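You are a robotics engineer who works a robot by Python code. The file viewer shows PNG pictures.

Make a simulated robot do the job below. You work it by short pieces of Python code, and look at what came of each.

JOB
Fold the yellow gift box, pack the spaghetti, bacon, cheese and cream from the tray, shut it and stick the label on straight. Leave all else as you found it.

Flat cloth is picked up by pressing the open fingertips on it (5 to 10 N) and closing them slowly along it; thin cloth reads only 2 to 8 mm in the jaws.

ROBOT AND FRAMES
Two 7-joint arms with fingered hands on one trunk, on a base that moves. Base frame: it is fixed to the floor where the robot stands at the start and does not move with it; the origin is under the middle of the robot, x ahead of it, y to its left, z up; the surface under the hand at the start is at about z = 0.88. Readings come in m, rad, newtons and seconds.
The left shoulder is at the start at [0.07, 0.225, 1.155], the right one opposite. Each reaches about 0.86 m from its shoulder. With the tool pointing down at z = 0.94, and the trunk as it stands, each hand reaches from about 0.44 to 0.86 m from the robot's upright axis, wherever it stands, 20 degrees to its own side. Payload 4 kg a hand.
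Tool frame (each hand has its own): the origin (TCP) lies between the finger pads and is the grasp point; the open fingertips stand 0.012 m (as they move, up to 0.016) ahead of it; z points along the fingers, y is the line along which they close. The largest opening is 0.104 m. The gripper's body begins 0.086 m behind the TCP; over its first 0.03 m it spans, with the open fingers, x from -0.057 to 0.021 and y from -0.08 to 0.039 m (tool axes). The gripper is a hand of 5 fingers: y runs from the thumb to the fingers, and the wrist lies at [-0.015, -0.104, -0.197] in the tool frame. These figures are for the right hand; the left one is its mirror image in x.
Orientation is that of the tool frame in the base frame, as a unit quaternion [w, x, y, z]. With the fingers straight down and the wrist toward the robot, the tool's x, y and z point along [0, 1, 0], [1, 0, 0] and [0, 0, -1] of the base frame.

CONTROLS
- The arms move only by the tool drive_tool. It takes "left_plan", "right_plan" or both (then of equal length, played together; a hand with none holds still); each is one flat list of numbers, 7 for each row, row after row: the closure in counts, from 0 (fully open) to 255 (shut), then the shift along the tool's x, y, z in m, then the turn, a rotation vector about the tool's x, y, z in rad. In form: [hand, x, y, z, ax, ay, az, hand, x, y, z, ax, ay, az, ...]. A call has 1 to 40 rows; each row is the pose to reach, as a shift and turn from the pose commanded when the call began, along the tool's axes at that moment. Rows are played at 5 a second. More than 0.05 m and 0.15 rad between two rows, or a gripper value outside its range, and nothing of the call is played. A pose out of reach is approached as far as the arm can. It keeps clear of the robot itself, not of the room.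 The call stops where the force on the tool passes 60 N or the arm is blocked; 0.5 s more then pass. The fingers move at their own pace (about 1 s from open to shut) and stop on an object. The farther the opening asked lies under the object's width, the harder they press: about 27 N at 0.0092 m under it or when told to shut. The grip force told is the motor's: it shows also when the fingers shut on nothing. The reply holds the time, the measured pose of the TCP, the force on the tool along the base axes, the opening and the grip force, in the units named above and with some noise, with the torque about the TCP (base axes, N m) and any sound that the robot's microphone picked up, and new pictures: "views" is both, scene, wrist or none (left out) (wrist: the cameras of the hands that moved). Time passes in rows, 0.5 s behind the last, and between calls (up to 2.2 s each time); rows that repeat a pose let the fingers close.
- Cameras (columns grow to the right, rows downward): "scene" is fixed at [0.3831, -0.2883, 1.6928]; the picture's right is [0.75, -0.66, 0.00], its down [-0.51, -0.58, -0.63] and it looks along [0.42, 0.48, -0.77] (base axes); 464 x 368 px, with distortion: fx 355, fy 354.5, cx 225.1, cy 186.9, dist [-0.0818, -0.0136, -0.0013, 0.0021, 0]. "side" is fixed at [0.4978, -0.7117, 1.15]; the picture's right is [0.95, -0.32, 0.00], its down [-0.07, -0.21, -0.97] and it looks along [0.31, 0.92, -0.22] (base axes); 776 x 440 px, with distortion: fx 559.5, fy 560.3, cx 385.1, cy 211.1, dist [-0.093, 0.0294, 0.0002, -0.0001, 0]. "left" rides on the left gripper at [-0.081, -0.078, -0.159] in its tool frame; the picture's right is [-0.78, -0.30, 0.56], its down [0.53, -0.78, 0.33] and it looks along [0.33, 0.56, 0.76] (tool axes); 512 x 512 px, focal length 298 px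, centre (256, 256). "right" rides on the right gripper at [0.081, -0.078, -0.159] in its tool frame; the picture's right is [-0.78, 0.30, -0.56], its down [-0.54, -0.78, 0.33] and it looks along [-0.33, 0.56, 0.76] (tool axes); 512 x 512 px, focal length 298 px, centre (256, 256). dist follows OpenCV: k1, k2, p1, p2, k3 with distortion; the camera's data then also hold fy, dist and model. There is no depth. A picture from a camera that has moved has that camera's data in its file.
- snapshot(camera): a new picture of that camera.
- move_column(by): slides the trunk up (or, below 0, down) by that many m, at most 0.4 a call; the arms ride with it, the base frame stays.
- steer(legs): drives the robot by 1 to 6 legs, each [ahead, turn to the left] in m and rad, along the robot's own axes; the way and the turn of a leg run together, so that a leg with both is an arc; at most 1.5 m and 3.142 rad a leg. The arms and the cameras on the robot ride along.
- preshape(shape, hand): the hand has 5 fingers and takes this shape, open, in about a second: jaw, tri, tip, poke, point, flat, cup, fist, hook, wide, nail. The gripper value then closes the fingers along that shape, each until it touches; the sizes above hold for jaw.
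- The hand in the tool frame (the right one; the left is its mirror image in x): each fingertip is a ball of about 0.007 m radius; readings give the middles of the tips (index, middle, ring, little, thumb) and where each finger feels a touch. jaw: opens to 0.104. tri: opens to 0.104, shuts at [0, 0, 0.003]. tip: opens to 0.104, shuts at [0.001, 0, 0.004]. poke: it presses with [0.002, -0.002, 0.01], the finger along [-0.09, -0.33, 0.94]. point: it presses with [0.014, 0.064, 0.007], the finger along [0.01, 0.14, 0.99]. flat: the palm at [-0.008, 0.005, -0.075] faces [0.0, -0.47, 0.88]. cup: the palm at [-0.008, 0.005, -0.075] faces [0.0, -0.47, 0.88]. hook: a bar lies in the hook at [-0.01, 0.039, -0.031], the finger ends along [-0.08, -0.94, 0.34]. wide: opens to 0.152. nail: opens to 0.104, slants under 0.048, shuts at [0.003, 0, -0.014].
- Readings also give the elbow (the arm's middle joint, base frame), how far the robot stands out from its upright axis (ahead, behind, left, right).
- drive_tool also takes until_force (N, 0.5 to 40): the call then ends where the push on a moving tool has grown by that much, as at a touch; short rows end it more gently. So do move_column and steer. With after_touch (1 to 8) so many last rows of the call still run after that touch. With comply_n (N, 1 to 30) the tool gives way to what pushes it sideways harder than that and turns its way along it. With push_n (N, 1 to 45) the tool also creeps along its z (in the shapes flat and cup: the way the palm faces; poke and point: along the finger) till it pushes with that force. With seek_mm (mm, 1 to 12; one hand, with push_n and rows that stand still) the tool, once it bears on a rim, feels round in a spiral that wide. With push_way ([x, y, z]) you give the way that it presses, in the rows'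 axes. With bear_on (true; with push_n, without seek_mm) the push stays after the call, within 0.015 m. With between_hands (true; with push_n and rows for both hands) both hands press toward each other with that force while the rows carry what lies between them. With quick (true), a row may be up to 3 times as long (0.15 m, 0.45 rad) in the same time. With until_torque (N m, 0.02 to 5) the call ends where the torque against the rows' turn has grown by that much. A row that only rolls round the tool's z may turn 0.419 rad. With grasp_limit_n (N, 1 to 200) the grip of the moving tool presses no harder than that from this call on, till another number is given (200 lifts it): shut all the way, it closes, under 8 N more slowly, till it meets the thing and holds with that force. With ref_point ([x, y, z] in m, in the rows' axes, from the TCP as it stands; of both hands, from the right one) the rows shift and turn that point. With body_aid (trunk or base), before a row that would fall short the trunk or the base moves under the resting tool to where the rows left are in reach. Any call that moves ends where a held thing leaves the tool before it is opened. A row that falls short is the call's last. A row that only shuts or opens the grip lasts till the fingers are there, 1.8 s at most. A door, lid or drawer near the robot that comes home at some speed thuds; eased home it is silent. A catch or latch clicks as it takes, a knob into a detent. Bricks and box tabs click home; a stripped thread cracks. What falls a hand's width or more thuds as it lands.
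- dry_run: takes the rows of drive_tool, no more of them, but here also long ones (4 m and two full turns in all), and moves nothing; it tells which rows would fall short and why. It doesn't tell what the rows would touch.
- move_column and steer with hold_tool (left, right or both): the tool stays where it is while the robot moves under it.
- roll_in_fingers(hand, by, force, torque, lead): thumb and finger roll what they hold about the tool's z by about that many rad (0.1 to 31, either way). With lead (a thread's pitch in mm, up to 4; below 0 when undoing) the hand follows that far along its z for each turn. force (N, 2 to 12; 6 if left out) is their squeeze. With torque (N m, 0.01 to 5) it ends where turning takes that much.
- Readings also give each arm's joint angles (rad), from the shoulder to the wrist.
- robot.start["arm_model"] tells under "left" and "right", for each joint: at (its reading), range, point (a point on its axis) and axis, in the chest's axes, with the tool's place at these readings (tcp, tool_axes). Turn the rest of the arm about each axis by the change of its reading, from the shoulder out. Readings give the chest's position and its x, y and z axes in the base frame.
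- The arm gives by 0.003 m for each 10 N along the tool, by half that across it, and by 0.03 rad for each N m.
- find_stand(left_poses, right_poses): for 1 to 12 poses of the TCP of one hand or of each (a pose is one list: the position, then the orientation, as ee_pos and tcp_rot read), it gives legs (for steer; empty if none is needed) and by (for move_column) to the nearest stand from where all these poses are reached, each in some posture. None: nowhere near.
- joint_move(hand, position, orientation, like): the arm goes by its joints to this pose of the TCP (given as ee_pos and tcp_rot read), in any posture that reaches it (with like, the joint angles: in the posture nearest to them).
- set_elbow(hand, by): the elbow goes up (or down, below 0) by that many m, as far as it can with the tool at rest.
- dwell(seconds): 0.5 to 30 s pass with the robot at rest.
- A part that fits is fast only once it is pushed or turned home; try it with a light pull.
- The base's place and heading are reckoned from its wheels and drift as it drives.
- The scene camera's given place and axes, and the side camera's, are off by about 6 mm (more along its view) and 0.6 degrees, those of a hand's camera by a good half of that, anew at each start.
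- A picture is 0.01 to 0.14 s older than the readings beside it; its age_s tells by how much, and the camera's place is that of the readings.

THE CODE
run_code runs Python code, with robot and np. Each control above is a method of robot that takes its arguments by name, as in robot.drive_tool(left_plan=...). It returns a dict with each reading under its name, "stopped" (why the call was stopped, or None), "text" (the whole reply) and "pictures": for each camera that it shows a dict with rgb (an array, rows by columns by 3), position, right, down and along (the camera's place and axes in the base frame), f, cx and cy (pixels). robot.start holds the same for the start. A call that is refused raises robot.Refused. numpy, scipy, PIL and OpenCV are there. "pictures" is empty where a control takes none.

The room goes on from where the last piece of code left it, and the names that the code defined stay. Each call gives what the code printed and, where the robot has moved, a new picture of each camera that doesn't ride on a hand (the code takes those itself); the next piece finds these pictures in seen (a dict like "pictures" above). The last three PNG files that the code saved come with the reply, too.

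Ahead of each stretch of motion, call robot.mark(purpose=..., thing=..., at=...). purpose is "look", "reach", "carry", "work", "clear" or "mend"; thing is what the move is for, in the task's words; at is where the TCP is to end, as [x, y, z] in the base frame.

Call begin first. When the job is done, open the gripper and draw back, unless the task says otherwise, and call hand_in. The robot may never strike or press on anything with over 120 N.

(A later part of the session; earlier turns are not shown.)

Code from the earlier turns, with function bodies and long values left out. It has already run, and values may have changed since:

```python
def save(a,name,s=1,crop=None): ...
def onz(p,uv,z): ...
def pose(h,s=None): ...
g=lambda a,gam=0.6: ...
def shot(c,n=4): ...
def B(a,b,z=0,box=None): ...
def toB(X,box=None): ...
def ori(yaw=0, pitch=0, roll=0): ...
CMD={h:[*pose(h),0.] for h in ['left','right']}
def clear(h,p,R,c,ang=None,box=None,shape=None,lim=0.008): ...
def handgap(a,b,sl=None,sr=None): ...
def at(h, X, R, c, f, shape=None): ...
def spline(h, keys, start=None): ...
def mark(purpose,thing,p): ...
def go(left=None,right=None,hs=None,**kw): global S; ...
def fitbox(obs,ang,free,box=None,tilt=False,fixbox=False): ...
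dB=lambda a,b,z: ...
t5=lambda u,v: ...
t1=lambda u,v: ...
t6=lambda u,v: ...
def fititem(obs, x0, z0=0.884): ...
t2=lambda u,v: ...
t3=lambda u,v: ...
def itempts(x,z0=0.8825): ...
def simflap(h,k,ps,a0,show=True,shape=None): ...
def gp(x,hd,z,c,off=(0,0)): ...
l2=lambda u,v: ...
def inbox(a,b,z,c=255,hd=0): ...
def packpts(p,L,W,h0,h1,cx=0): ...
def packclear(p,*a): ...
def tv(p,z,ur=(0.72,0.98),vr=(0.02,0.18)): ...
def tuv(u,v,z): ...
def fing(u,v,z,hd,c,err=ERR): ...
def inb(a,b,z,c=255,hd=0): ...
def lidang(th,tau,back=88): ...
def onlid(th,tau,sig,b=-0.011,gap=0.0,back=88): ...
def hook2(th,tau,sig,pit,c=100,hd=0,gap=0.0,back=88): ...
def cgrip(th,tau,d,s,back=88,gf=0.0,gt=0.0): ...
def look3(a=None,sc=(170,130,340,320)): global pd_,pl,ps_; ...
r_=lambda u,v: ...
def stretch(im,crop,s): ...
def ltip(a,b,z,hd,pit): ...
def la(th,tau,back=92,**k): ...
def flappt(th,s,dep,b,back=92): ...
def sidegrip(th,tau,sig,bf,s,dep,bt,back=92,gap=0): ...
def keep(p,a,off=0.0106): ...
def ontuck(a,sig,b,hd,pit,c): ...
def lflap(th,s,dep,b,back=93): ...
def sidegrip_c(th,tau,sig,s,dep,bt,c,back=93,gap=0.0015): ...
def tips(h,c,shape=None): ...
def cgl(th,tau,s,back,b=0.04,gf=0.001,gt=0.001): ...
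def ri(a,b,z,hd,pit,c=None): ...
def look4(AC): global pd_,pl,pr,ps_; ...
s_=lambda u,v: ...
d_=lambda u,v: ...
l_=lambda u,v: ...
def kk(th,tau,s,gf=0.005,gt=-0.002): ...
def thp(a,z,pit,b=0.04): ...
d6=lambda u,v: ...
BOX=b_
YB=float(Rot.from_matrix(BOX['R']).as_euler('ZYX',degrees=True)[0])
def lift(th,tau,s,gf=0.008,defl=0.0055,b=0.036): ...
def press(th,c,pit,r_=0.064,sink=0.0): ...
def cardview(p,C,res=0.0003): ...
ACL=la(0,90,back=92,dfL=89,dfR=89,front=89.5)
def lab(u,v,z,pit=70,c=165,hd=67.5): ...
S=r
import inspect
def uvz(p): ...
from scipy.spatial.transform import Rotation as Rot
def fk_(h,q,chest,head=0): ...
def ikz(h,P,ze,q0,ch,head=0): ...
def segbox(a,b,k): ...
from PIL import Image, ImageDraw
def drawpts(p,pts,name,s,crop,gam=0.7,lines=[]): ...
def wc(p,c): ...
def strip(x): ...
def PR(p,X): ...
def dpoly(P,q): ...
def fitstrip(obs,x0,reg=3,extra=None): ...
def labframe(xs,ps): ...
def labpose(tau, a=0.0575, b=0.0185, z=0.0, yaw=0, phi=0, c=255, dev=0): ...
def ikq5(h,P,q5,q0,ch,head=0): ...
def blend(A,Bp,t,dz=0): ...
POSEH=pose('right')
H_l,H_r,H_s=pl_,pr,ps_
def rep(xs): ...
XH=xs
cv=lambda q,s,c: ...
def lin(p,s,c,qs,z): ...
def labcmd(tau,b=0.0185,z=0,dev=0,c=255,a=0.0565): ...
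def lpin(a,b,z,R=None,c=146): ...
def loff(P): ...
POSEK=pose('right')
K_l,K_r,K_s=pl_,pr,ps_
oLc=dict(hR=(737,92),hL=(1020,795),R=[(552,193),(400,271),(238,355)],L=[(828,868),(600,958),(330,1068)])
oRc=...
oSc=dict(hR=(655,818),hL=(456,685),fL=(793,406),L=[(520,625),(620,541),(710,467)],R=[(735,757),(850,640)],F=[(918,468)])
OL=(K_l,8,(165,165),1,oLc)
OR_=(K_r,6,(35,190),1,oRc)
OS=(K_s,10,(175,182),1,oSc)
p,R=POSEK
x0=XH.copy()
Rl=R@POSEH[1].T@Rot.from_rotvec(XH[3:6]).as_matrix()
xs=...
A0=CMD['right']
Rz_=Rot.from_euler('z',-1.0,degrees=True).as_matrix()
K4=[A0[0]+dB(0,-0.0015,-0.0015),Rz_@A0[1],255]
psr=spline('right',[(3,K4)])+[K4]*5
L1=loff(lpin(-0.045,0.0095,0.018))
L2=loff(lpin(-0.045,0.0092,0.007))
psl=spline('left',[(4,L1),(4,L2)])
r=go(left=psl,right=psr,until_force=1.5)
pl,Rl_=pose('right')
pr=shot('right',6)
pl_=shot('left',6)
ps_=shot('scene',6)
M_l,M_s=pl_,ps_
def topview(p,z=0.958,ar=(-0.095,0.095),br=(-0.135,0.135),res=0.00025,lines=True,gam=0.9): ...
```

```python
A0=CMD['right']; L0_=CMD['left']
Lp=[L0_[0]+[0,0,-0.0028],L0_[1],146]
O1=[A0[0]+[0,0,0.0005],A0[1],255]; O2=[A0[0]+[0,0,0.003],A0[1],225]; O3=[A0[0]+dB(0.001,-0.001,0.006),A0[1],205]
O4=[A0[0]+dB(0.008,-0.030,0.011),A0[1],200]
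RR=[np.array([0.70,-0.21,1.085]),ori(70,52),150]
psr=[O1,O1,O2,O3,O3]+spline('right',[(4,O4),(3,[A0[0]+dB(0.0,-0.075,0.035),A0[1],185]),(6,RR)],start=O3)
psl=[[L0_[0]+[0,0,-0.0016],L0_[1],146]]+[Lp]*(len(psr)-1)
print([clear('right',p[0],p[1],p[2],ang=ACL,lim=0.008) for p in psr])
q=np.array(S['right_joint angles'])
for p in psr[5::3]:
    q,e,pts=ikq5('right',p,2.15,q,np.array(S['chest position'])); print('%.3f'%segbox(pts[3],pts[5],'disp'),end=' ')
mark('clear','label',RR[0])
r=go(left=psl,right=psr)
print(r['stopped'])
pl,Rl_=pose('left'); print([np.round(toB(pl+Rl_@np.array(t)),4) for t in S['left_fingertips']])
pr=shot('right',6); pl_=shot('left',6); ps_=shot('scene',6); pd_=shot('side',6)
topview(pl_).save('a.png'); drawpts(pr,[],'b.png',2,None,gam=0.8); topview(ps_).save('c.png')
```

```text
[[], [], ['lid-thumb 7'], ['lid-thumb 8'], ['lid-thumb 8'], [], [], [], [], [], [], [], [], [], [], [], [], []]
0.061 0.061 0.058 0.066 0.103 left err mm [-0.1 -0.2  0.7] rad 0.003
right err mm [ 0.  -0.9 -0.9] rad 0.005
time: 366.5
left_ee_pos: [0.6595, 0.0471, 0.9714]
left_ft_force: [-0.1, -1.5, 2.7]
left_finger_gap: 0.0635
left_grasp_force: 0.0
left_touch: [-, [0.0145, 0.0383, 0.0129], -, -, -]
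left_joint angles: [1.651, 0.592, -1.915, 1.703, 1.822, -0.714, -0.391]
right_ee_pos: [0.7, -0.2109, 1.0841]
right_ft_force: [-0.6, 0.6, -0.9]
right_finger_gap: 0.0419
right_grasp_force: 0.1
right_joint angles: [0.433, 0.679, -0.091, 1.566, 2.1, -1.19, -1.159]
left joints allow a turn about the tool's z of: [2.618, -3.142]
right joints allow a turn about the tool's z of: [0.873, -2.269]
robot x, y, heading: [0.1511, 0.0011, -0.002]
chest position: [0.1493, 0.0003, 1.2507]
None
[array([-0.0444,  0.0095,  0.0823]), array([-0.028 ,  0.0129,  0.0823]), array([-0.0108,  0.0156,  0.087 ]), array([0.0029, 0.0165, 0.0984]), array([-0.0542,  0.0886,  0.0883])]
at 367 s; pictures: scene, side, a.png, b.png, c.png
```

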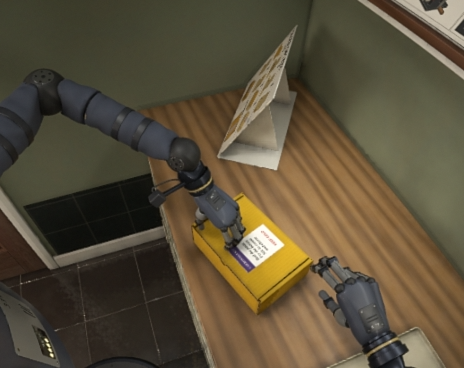

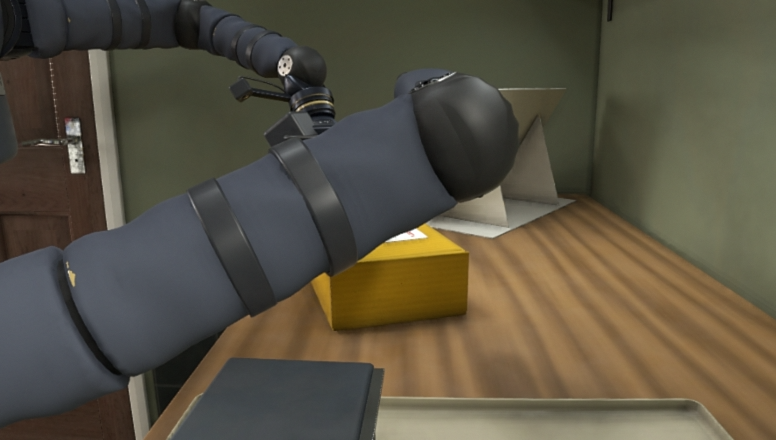

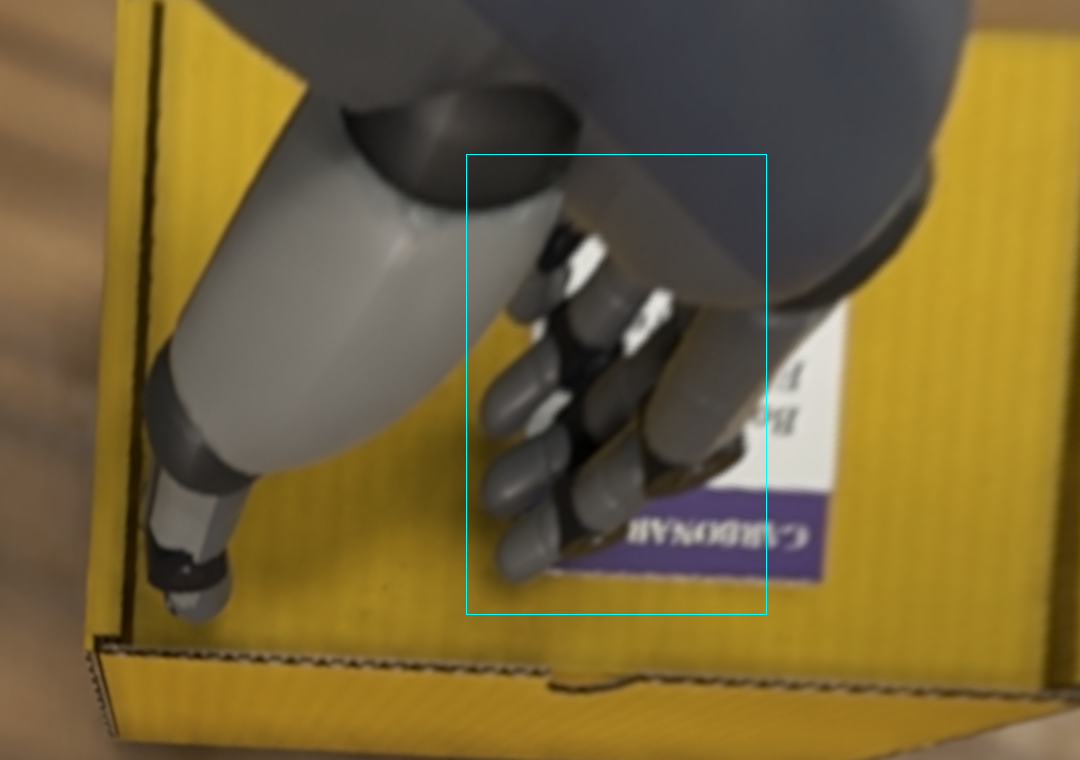

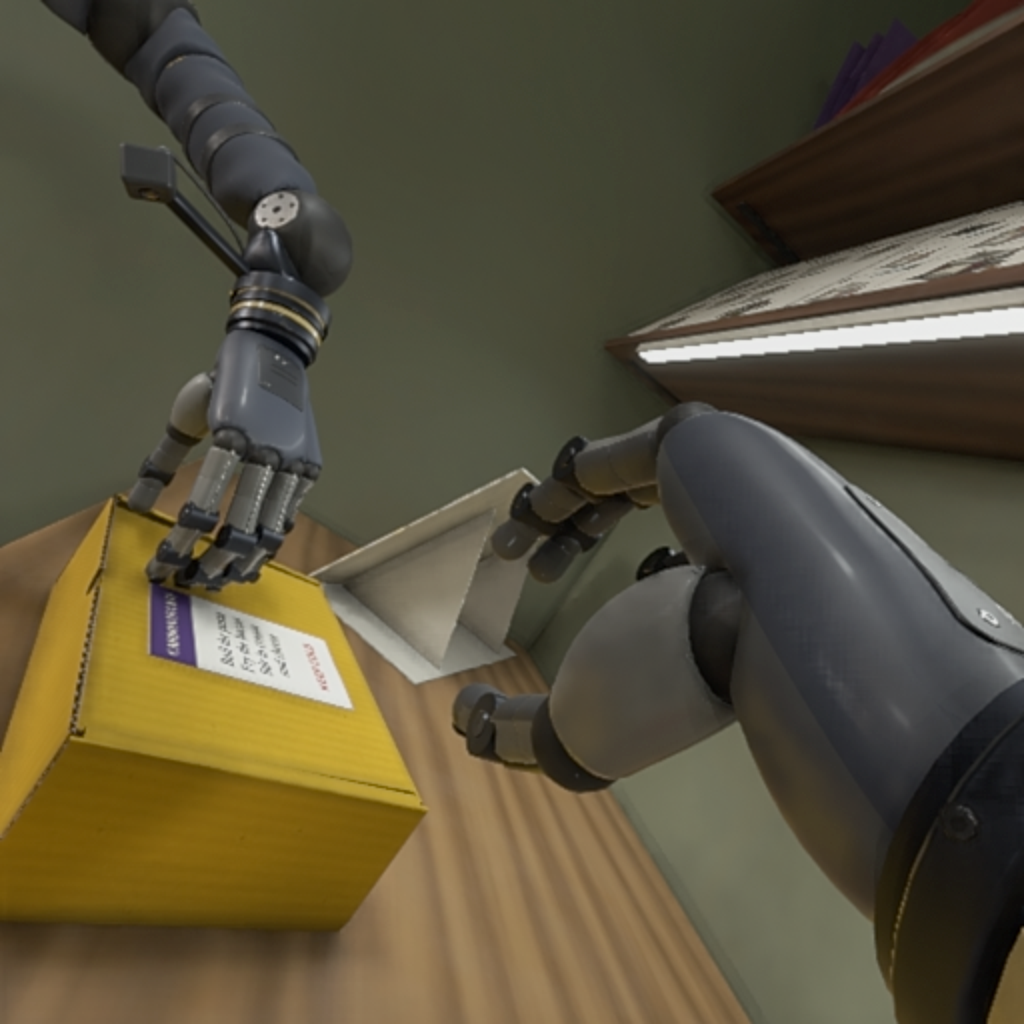

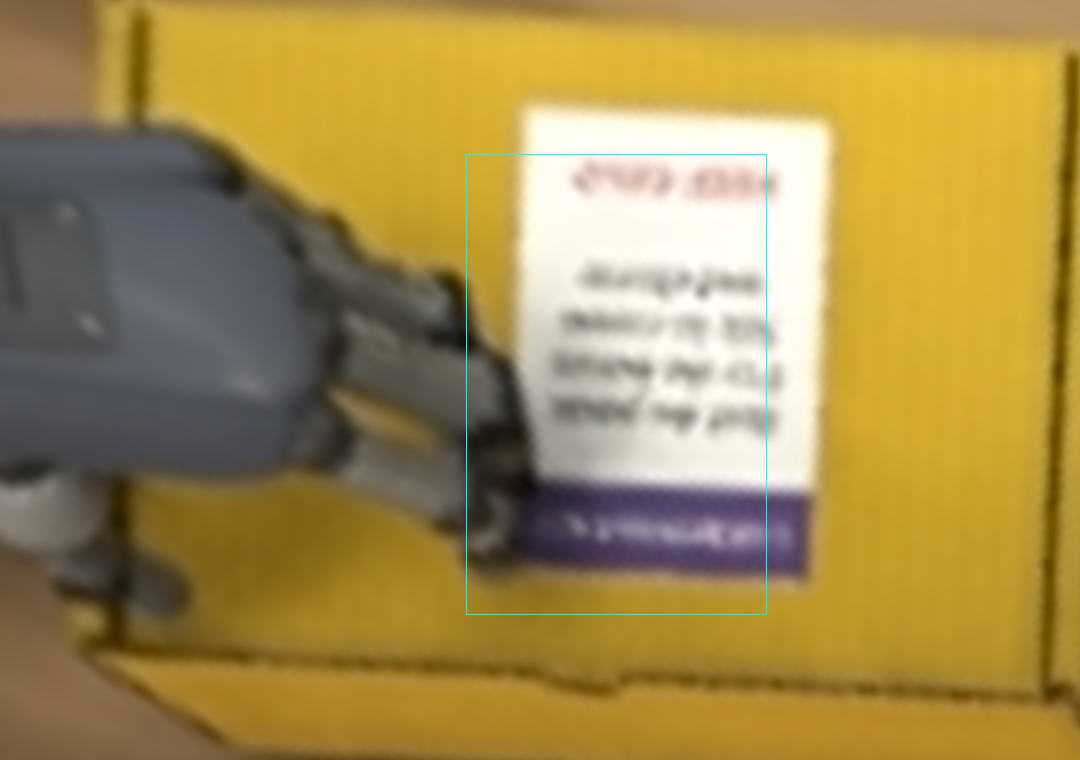

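```python
N_l,N_r,N_s=pl_,pr,ps_
drawpts(N_s,[],'a.png',10,(185,182,325,322),gam=1); drawpts(N_r,[],'b.png',6,(0,230,230,480),gam=0.8)
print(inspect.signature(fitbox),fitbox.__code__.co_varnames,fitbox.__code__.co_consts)
```

```text
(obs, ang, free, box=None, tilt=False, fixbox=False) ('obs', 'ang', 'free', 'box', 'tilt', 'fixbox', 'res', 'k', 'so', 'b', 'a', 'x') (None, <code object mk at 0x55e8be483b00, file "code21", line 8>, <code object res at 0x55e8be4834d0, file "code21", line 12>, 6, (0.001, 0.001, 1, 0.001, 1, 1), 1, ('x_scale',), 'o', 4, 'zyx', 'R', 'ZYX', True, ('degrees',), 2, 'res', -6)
at 367 s; pictures: a.png, b.png
```

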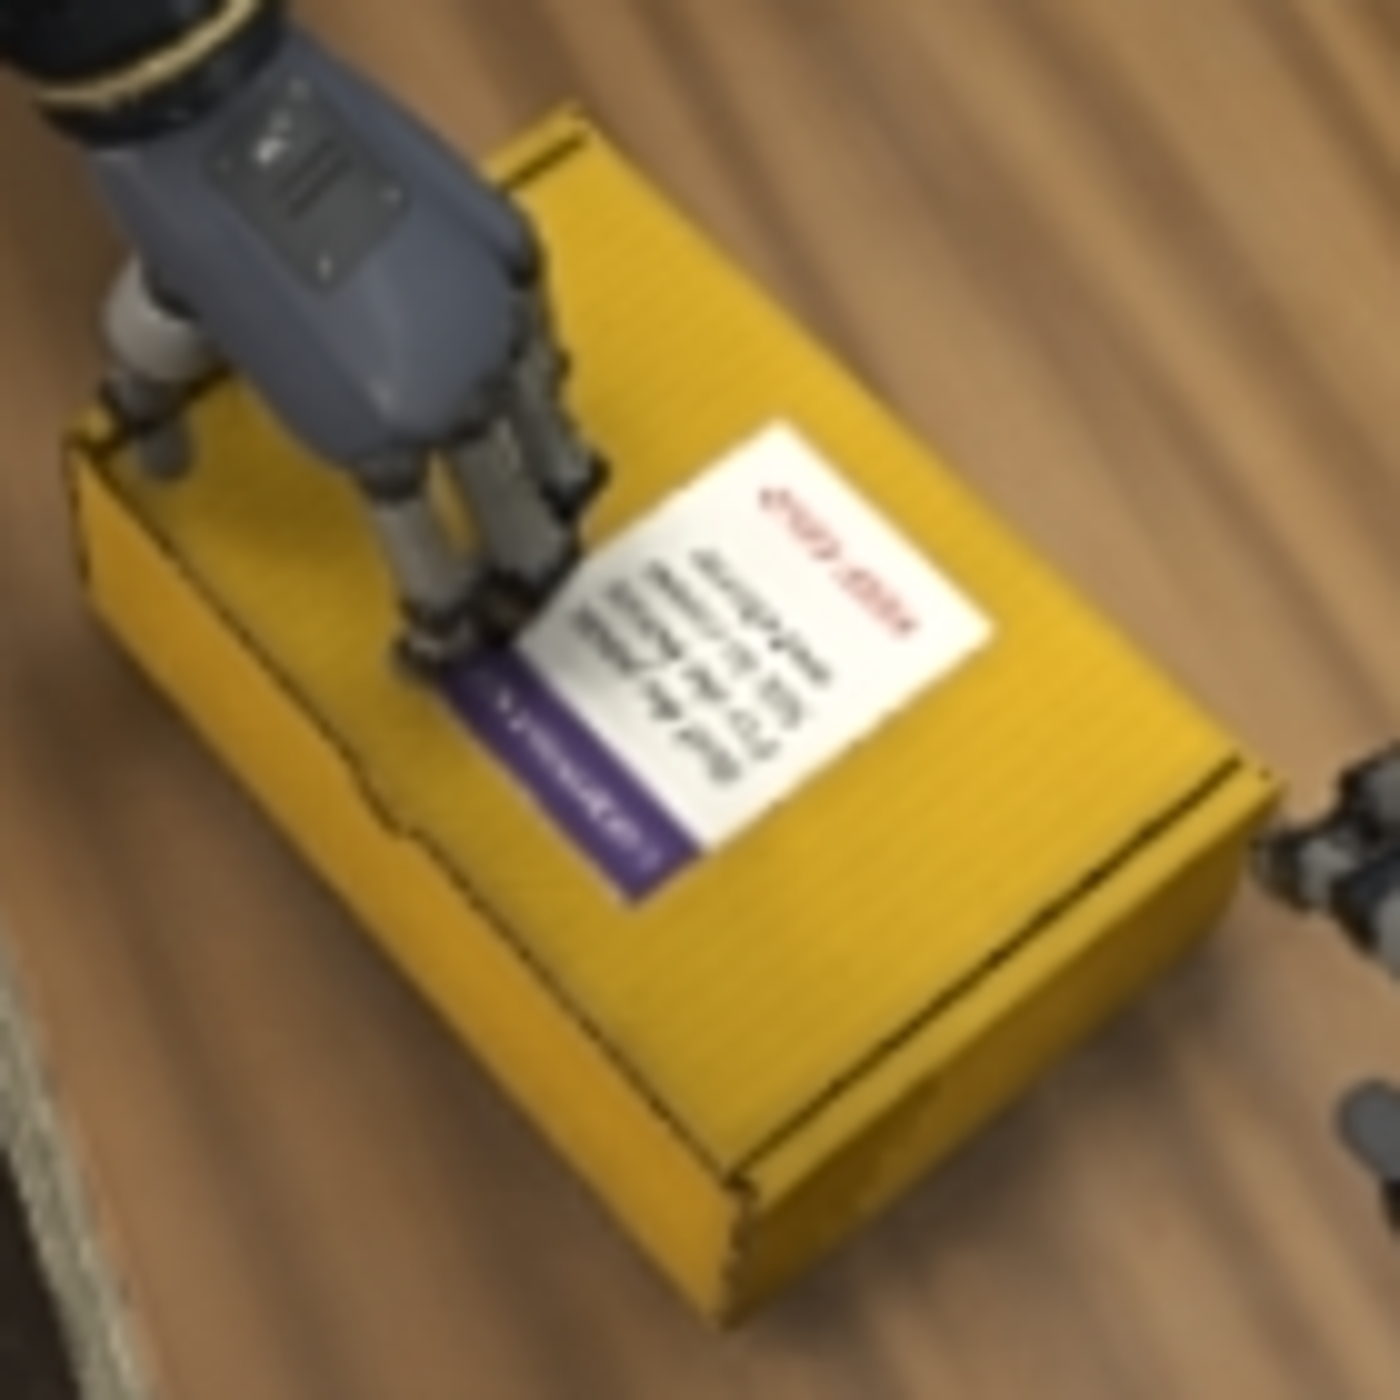

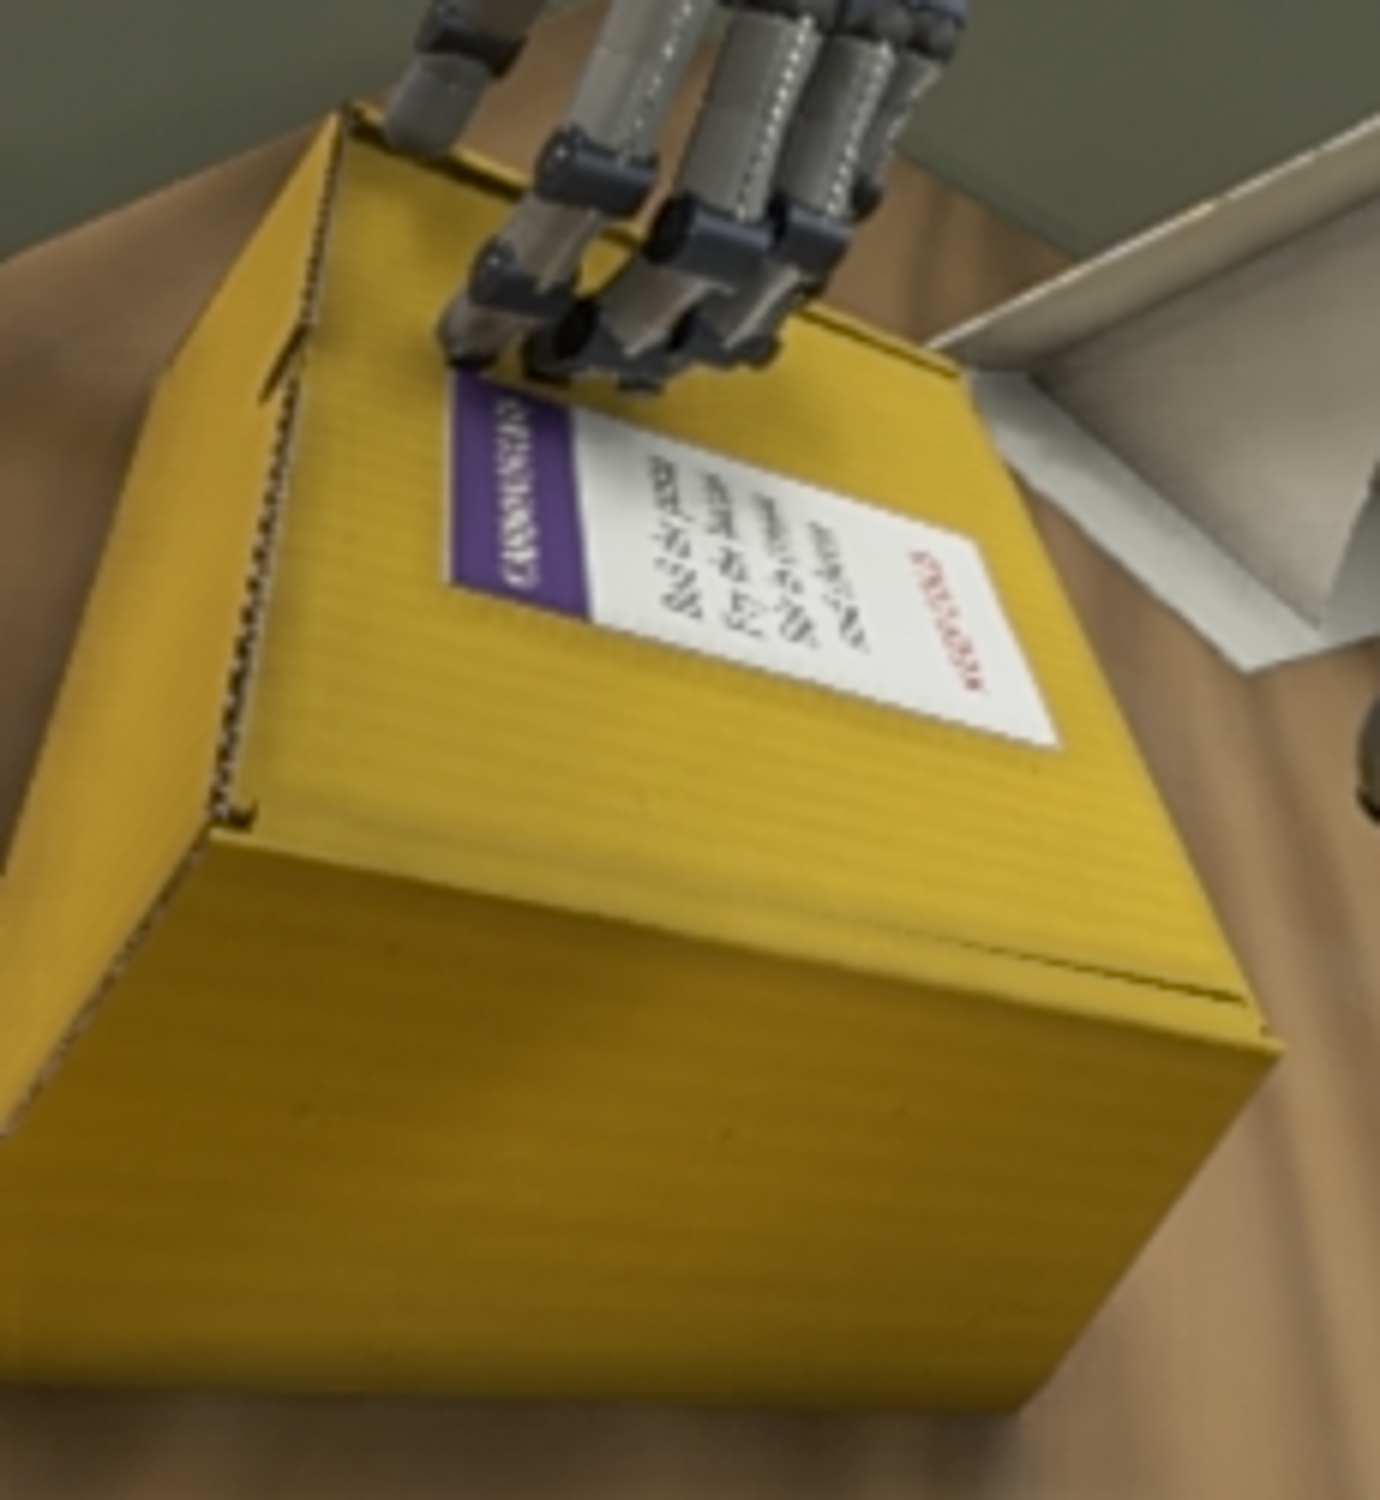

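```python
def rigid2(A,Bq):
    A=np.array(A)[:,:2]; Bq=np.array(Bq)[:,:2]; a=A-A.mean(0); b=Bq-Bq.mean(0)
    th=np.arctan2((a[:,0]*b[:,1]-a[:,1]*b[:,0]).sum(),(a*b).sum()); R=np.array([[np.cos(th),-np.sin(th)],[np.sin(th),np.cos(th)]])
    t=Bq.mean(0)-R@A.mean(0); return th,t,Bq-(A@R.T+t)
W=lambda p,s,c,qs,z=0.960:[onz(p,cv(q,s,c),z) for q in qs]
old=W(H_s,10,(175,182),[(100,440),(606,123),(797,1160),(443,820)])
new=W(N_s,10,(185,182),[(72,437),(583,141),(736,1187),(402,833)])
th,t,res=rigid2(old,new); print(np.degrees(th),np.round(res,4))
BOXOLD=dict(BOX); R3=Rot.from_euler('z',th).as_matrix()
o=R3@B(-0.001,0,0)+np.r_[t,0]; YB=YB-0.4+np.degrees(th)
BOX={'o':o,'R':Rot.from_euler('z',YB,degrees=True).as_matrix()}
print(BOX['o'],YB,BOX['o']-BOXOLD['o'],toB(o))
zl=lambda a:0.9585+0.02*a
LS=[toB(x) for x in W(N_s,10,(185,182),[(780,418),(998,631)],zl(0.057))+W(N_s,10,(185,182),[(634,910)],zl(-0.057))]
LR=[toB(x) for x in W(N_r,6,(0,230),[(975,541),(1062,750)],zl(0.057))+W(N_r,6,(0,230),[(447,582)],zl(-0.057))]
for L in (LS,LR): print(np.round(L,4)[:,:2].tolist(),np.degrees(np.arctan2(*(L[1]-L[2])[[1,0]])),np.degrees(np.arctan2(*(L[0]-L[1])[[1,0]])))
print('S right seam',lin(N_s,10,(185,182),[(738,1170),(1240,760)],0.960),'front',lin(N_s,10,(185,182),[(730,1178),(100,466)],0.960))
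print('R right outer',lin(N_r,6,(0,230),[(212,838),(1280,1050)],0.960),'back',lin(N_r,6,(0,230),[(1255,1005),(965,378)],0.960))
pl,Rl_=pose('left'); print([np.round(toB(pl+Rl_@np.array(t)),4) for t in S['left_fingertips']])
topview(N_s).save('a.png'); topview(N_r).save('b.png')
```

```text
-2.4805907259063344 [[ 0.0009 -0.0001]
 [-0.0013  0.0001]
 [-0.0004  0.0007]
 [ 0.0007 -0.0008]]
[ 0.71261506 -0.01591642  0.882     ] -2.8019431778659025 [ 0.00650956 -0.01412132  0.        ] [0. 0. 0.]
[[0.0601, 0.0205], [0.06, -0.0561], [-0.0538, -0.0559]] -0.10235361018783992 89.87321708859322
[[0.0631, 0.0202], [0.0638, -0.0555], [-0.0517, -0.0565]] 0.5214854122317573 90.5089135702742
S right seam ([[-0.0772, -0.1165], [0.0797, -0.1159]], np.float64(0.2)) front ([[-0.0797, -0.1167], [-0.0798, 0.1123]], np.float64(90.01))
R right outer ([[-0.0781, -0.1282], [0.0859, -0.1281]], np.float64(0.04)) back ([[0.0849, -0.1181], [0.0842, 0.117]], np.float64(90.16))
[array([-0.052 ,  0.0211,  0.0823]), array([-0.0358,  0.0253,  0.0823]), array([-0.0188,  0.0288,  0.087 ]), array([-0.0051,  0.0304,  0.0984]), array([-0.0658,  0.0995,  0.0883])]
at 367 s; pictures: a.png, b.png
```

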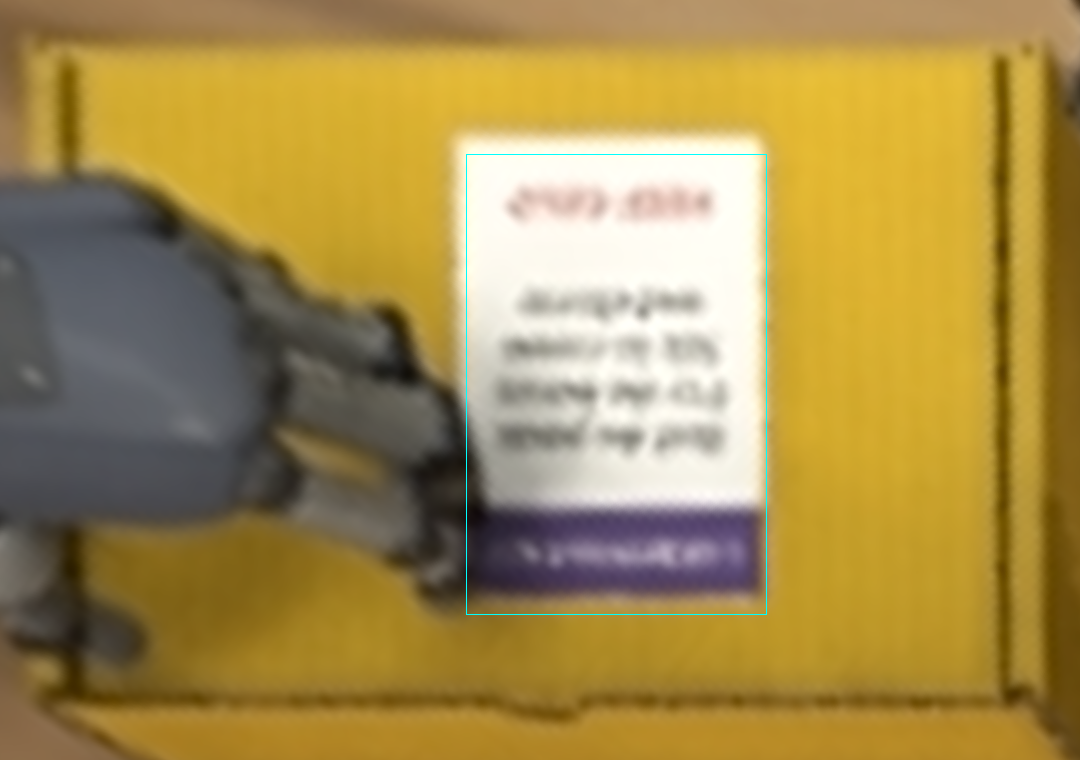

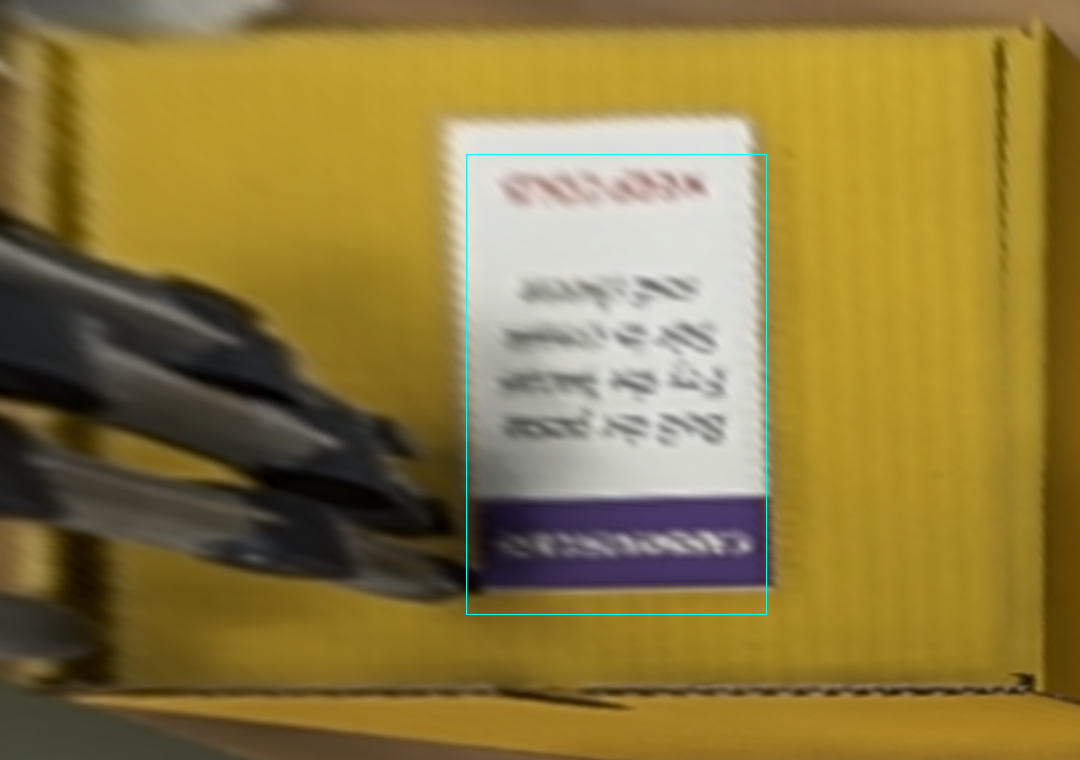

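```python
L0_=CMD['left']; tip0=L0_[0]+L0_[1]@tips('left',146)[0]; ZI=tip0[2]; print(toB(tip0))
RS=ori(-81,-7)
def lst(a,b,dz=0,R=RS):
    X=B(a,b,0); X[2]=ZI+dz; return list(at('left',X,R,146,0))
psl=spline('left',[(3,lst(-0.046,0.006)),(4,lst(-0.045,-0.036)),(2,lst(-0.044,-0.050))])
mark('work','label',psl[-1][0])
r=go(left=psl,push_n=5)
print(r['stopped']); print(r['text'][:400])
pl,Rl_=pose('left'); print([np.round(toB(pl+Rl_@np.array(t)),4) for t in S['left_fingertips']])
pr=shot('right',4); ps_=shot('scene',4)
topview(ps_).save('a.png'); topview(pr).save('b.png')
```

```text
[-0.05182841  0.02130347  0.08268327]
left err mm [-0.3  0.8  2.1] rad 0.008
left resynced
time: 368.8
left_ee_pos: [0.6658, -0.0239, 0.9749]
left_ft_force: [-0.5, 3.9, 9.3]
left_finger_gap: 0.0643
left_grasp_force: 0.1
left_touch: [[-0.0101, 0.0458, 0.012], [0.0131, 0.0372, 0.0119], -, -, -]
left_joint angles: [1.637, 0.363, -1.878, 1.552, 1.81, -0.782, -0.335]
right_ee_pos: [0.6979, -0.21, 1.0856]
right_ft_force: [-0.2, -0.8, 0.7]
right_finger_gap: 0.0419
right_grasp_force: 0.0
right_joint angles: [0.435, 0.677, -0.093, 1.562, 2.101, -1.192, -1.162]
left joints allow a turn about the tool's z of: [1.92, -3.316]
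robot x, y, heading: [0.1511, 0.0011, -0.002]
chest position: [0.1479, 0.0024, 1.2523]
None
time: 368.8
left_ee_pos: [0.6658, -0.0239, 0.9749]
left_tcp_rot: [-0.059, 0.995, 0.078, -0.001]
left_ft_force: [-0.5, 3.9, 9.3]
left_torque: [-0.24, -0.11, 0.05]
left_finger_gap: 0.0643
left_grasp_force: 0.1
left_shape: wide
left_fingertips: [[-0.0058, 0.042, 0.004], [0.0112, 0.0373, 0.0037], [0.028, 0.0401, -0.0003], [0.0416, 0.0413, -0.0118], [0.0007, -0.0402, 0.0038]]
left_touch: [[-0.0101, 0.0
[array([-0.0436, -0.0518,  0.0839]), array([-0.0279, -0.0438,  0.0849]), array([-0.0108, -0.0436,  0.0887]), array([ 0.0029, -0.0433,  0.1001]), array([-0.0539,  0.0294,  0.0939])]
at 369 s; pictures: scene, side, a.png, b.png
```

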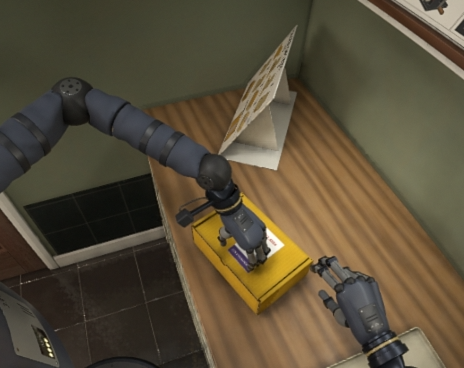

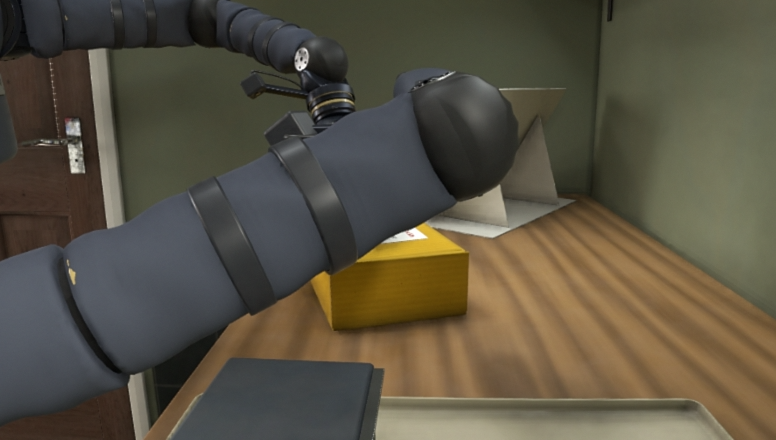

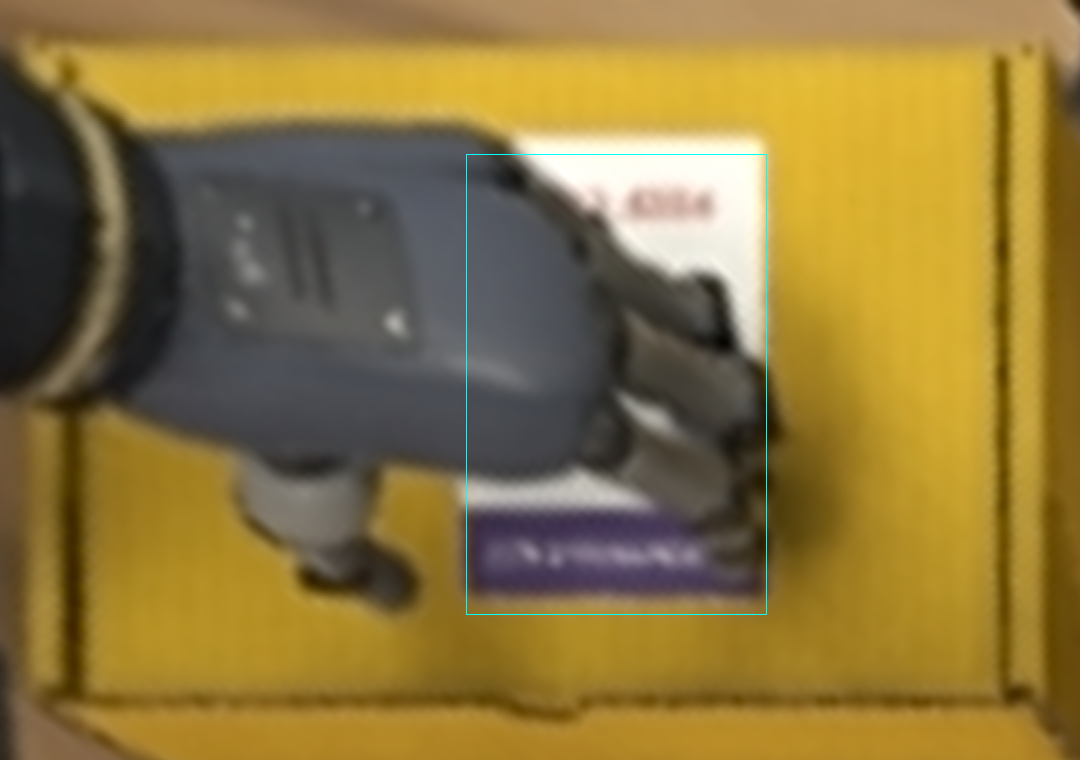

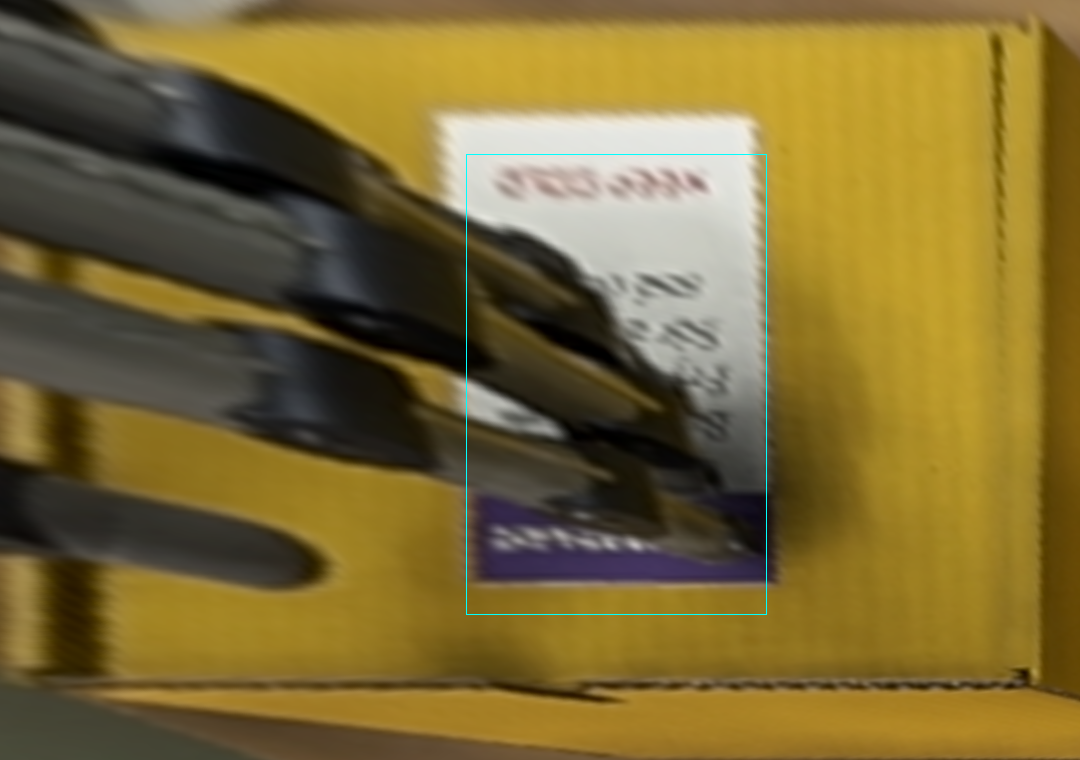

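```python
L0_=CMD['left']; tip0=L0_[0]+L0_[1]@tips('left',146)[0]; ZI=tip0[2]; t0=toB(tip0); print(t0)
def ls2(a,b,dz=0): return lst(a,b,0.0007+0.035*(a+0.044)+dz)
keys=[(2,ls2(-0.016,-0.048)),(1,ls2(-0.007,-0.043)),(4,ls2(-0.007,0.006)),(1,ls2(0.000,0.011)),(2,ls2(0.027,0.011)),(1,ls2(0.034,0.005)),(5,ls2(0.035,-0.049)),(2,ls2(0.034,-0.046,0.02))]
WAY=[np.array([0.745,0.16,1.035]),ori(-64,8),190]
keys+=[(3,[B(0.02,0.04,0.14),ori(-77,-3),155]),(5,WAY)]
psl=spline('left',keys)
for p in psl[::2]: print(np.round(toB(p[0]+p[1]@tips('left',p[2])[0]),4),handgap(p,CMD['right'])[0])
mark('work','label',psl[17][0])
r=go(left=psl[:18])
print(r['stopped'])
mark('clear','label',WAY[0])
r=go(left=psl[18:])
pr=shot('right',6); ps_=shot('scene',6); pl_=shot('left',6)
topview(ps_,lines=False).save('a.png'); drawpts(pr,[],'b.png',5,(0,230,230,480),gam=0.8); save(pl_['rgb'],'c.png',2)
```

```text
[-0.04426763 -0.04969269  0.0820556 ]
[-0.0316 -0.049   0.0829] 0.122
[-0.007  -0.043   0.0841] 0.126
[-0.007  -0.0186  0.0841] 0.149
[-0.007   0.006   0.0841] 0.173
[0.0136 0.0113 0.0848] 0.178
[0.034  0.005  0.0855] 0.174
[ 0.0348 -0.0194  0.0855] 0.152
[ 0.0352 -0.0446  0.0855] 0.129
[ 0.0346 -0.0482  0.0932] 0.123
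[ 0.0311 -0.0367  0.1161] 0.127
[0.0241 0.0033 0.1347] 0.157
[0.0263 0.0649 0.145 ] 0.215
[0.0299 0.1319 0.1519] 0.282
left err mm [0.3 0.2 0.4] rad 0.005
time: 372.9
left_ee_pos: [0.7445, -0.0243, 0.996]
left_ft_force: [-0.3, -0.3, 0.4]
left_finger_gap: 0.0647
left_grasp_force: 0.0
left_joint angles: [1.599, 0.239, -1.787, 1.162, 1.981, -0.948, -0.628]
right_ee_pos: [0.6996, -0.2096, 1.0847]
right_ft_force: [0.4, -0.4, -0.3]
right_finger_gap: 0.0419
right_grasp_force: 0.1
right_joint angles: [0.436, 0.689, -0.106, 1.564, 2.115, -1.18, -1.168]
left joints allow a turn about the tool's z of: [0.698, -2.618]
robot x, y, heading: [0.1511, 0.0011, -0.002]
chest position: [0.1482, 0.0016, 1.251]
None
left err mm [-0.1 -0.9 -0.3] rad 0.005
time: 375.2
left_ee_pos: [0.7449, 0.1591, 1.0347]
left_ft_force: [0.1, 0.4, -0.4]
left_finger_gap: 0.0389
left_grasp_force: 0.0
left_joint angles: [1.574, 0.857, -1.695, 1.545, 2.012, -0.761, -0.642]
right_ee_pos: [0.7008, -0.211, 1.085]
right_ft_force: [0.1, 0.7, 0.0]
right_finger_gap: 0.0419
right_grasp_force: 0.2
right_joint angles: [0.431, 0.686, -0.105, 1.559, 2.114, -1.183, -1.175]
left joints allow a turn about the tool's z of: [2.443, -0.349]
robot x, y, heading: [0.1511, 0.0011, -0.002]
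chest position: [0.1493, -0.0005, 1.2546]
at 375 s; pictures: scene, side, a.png, b.png, c.png
```

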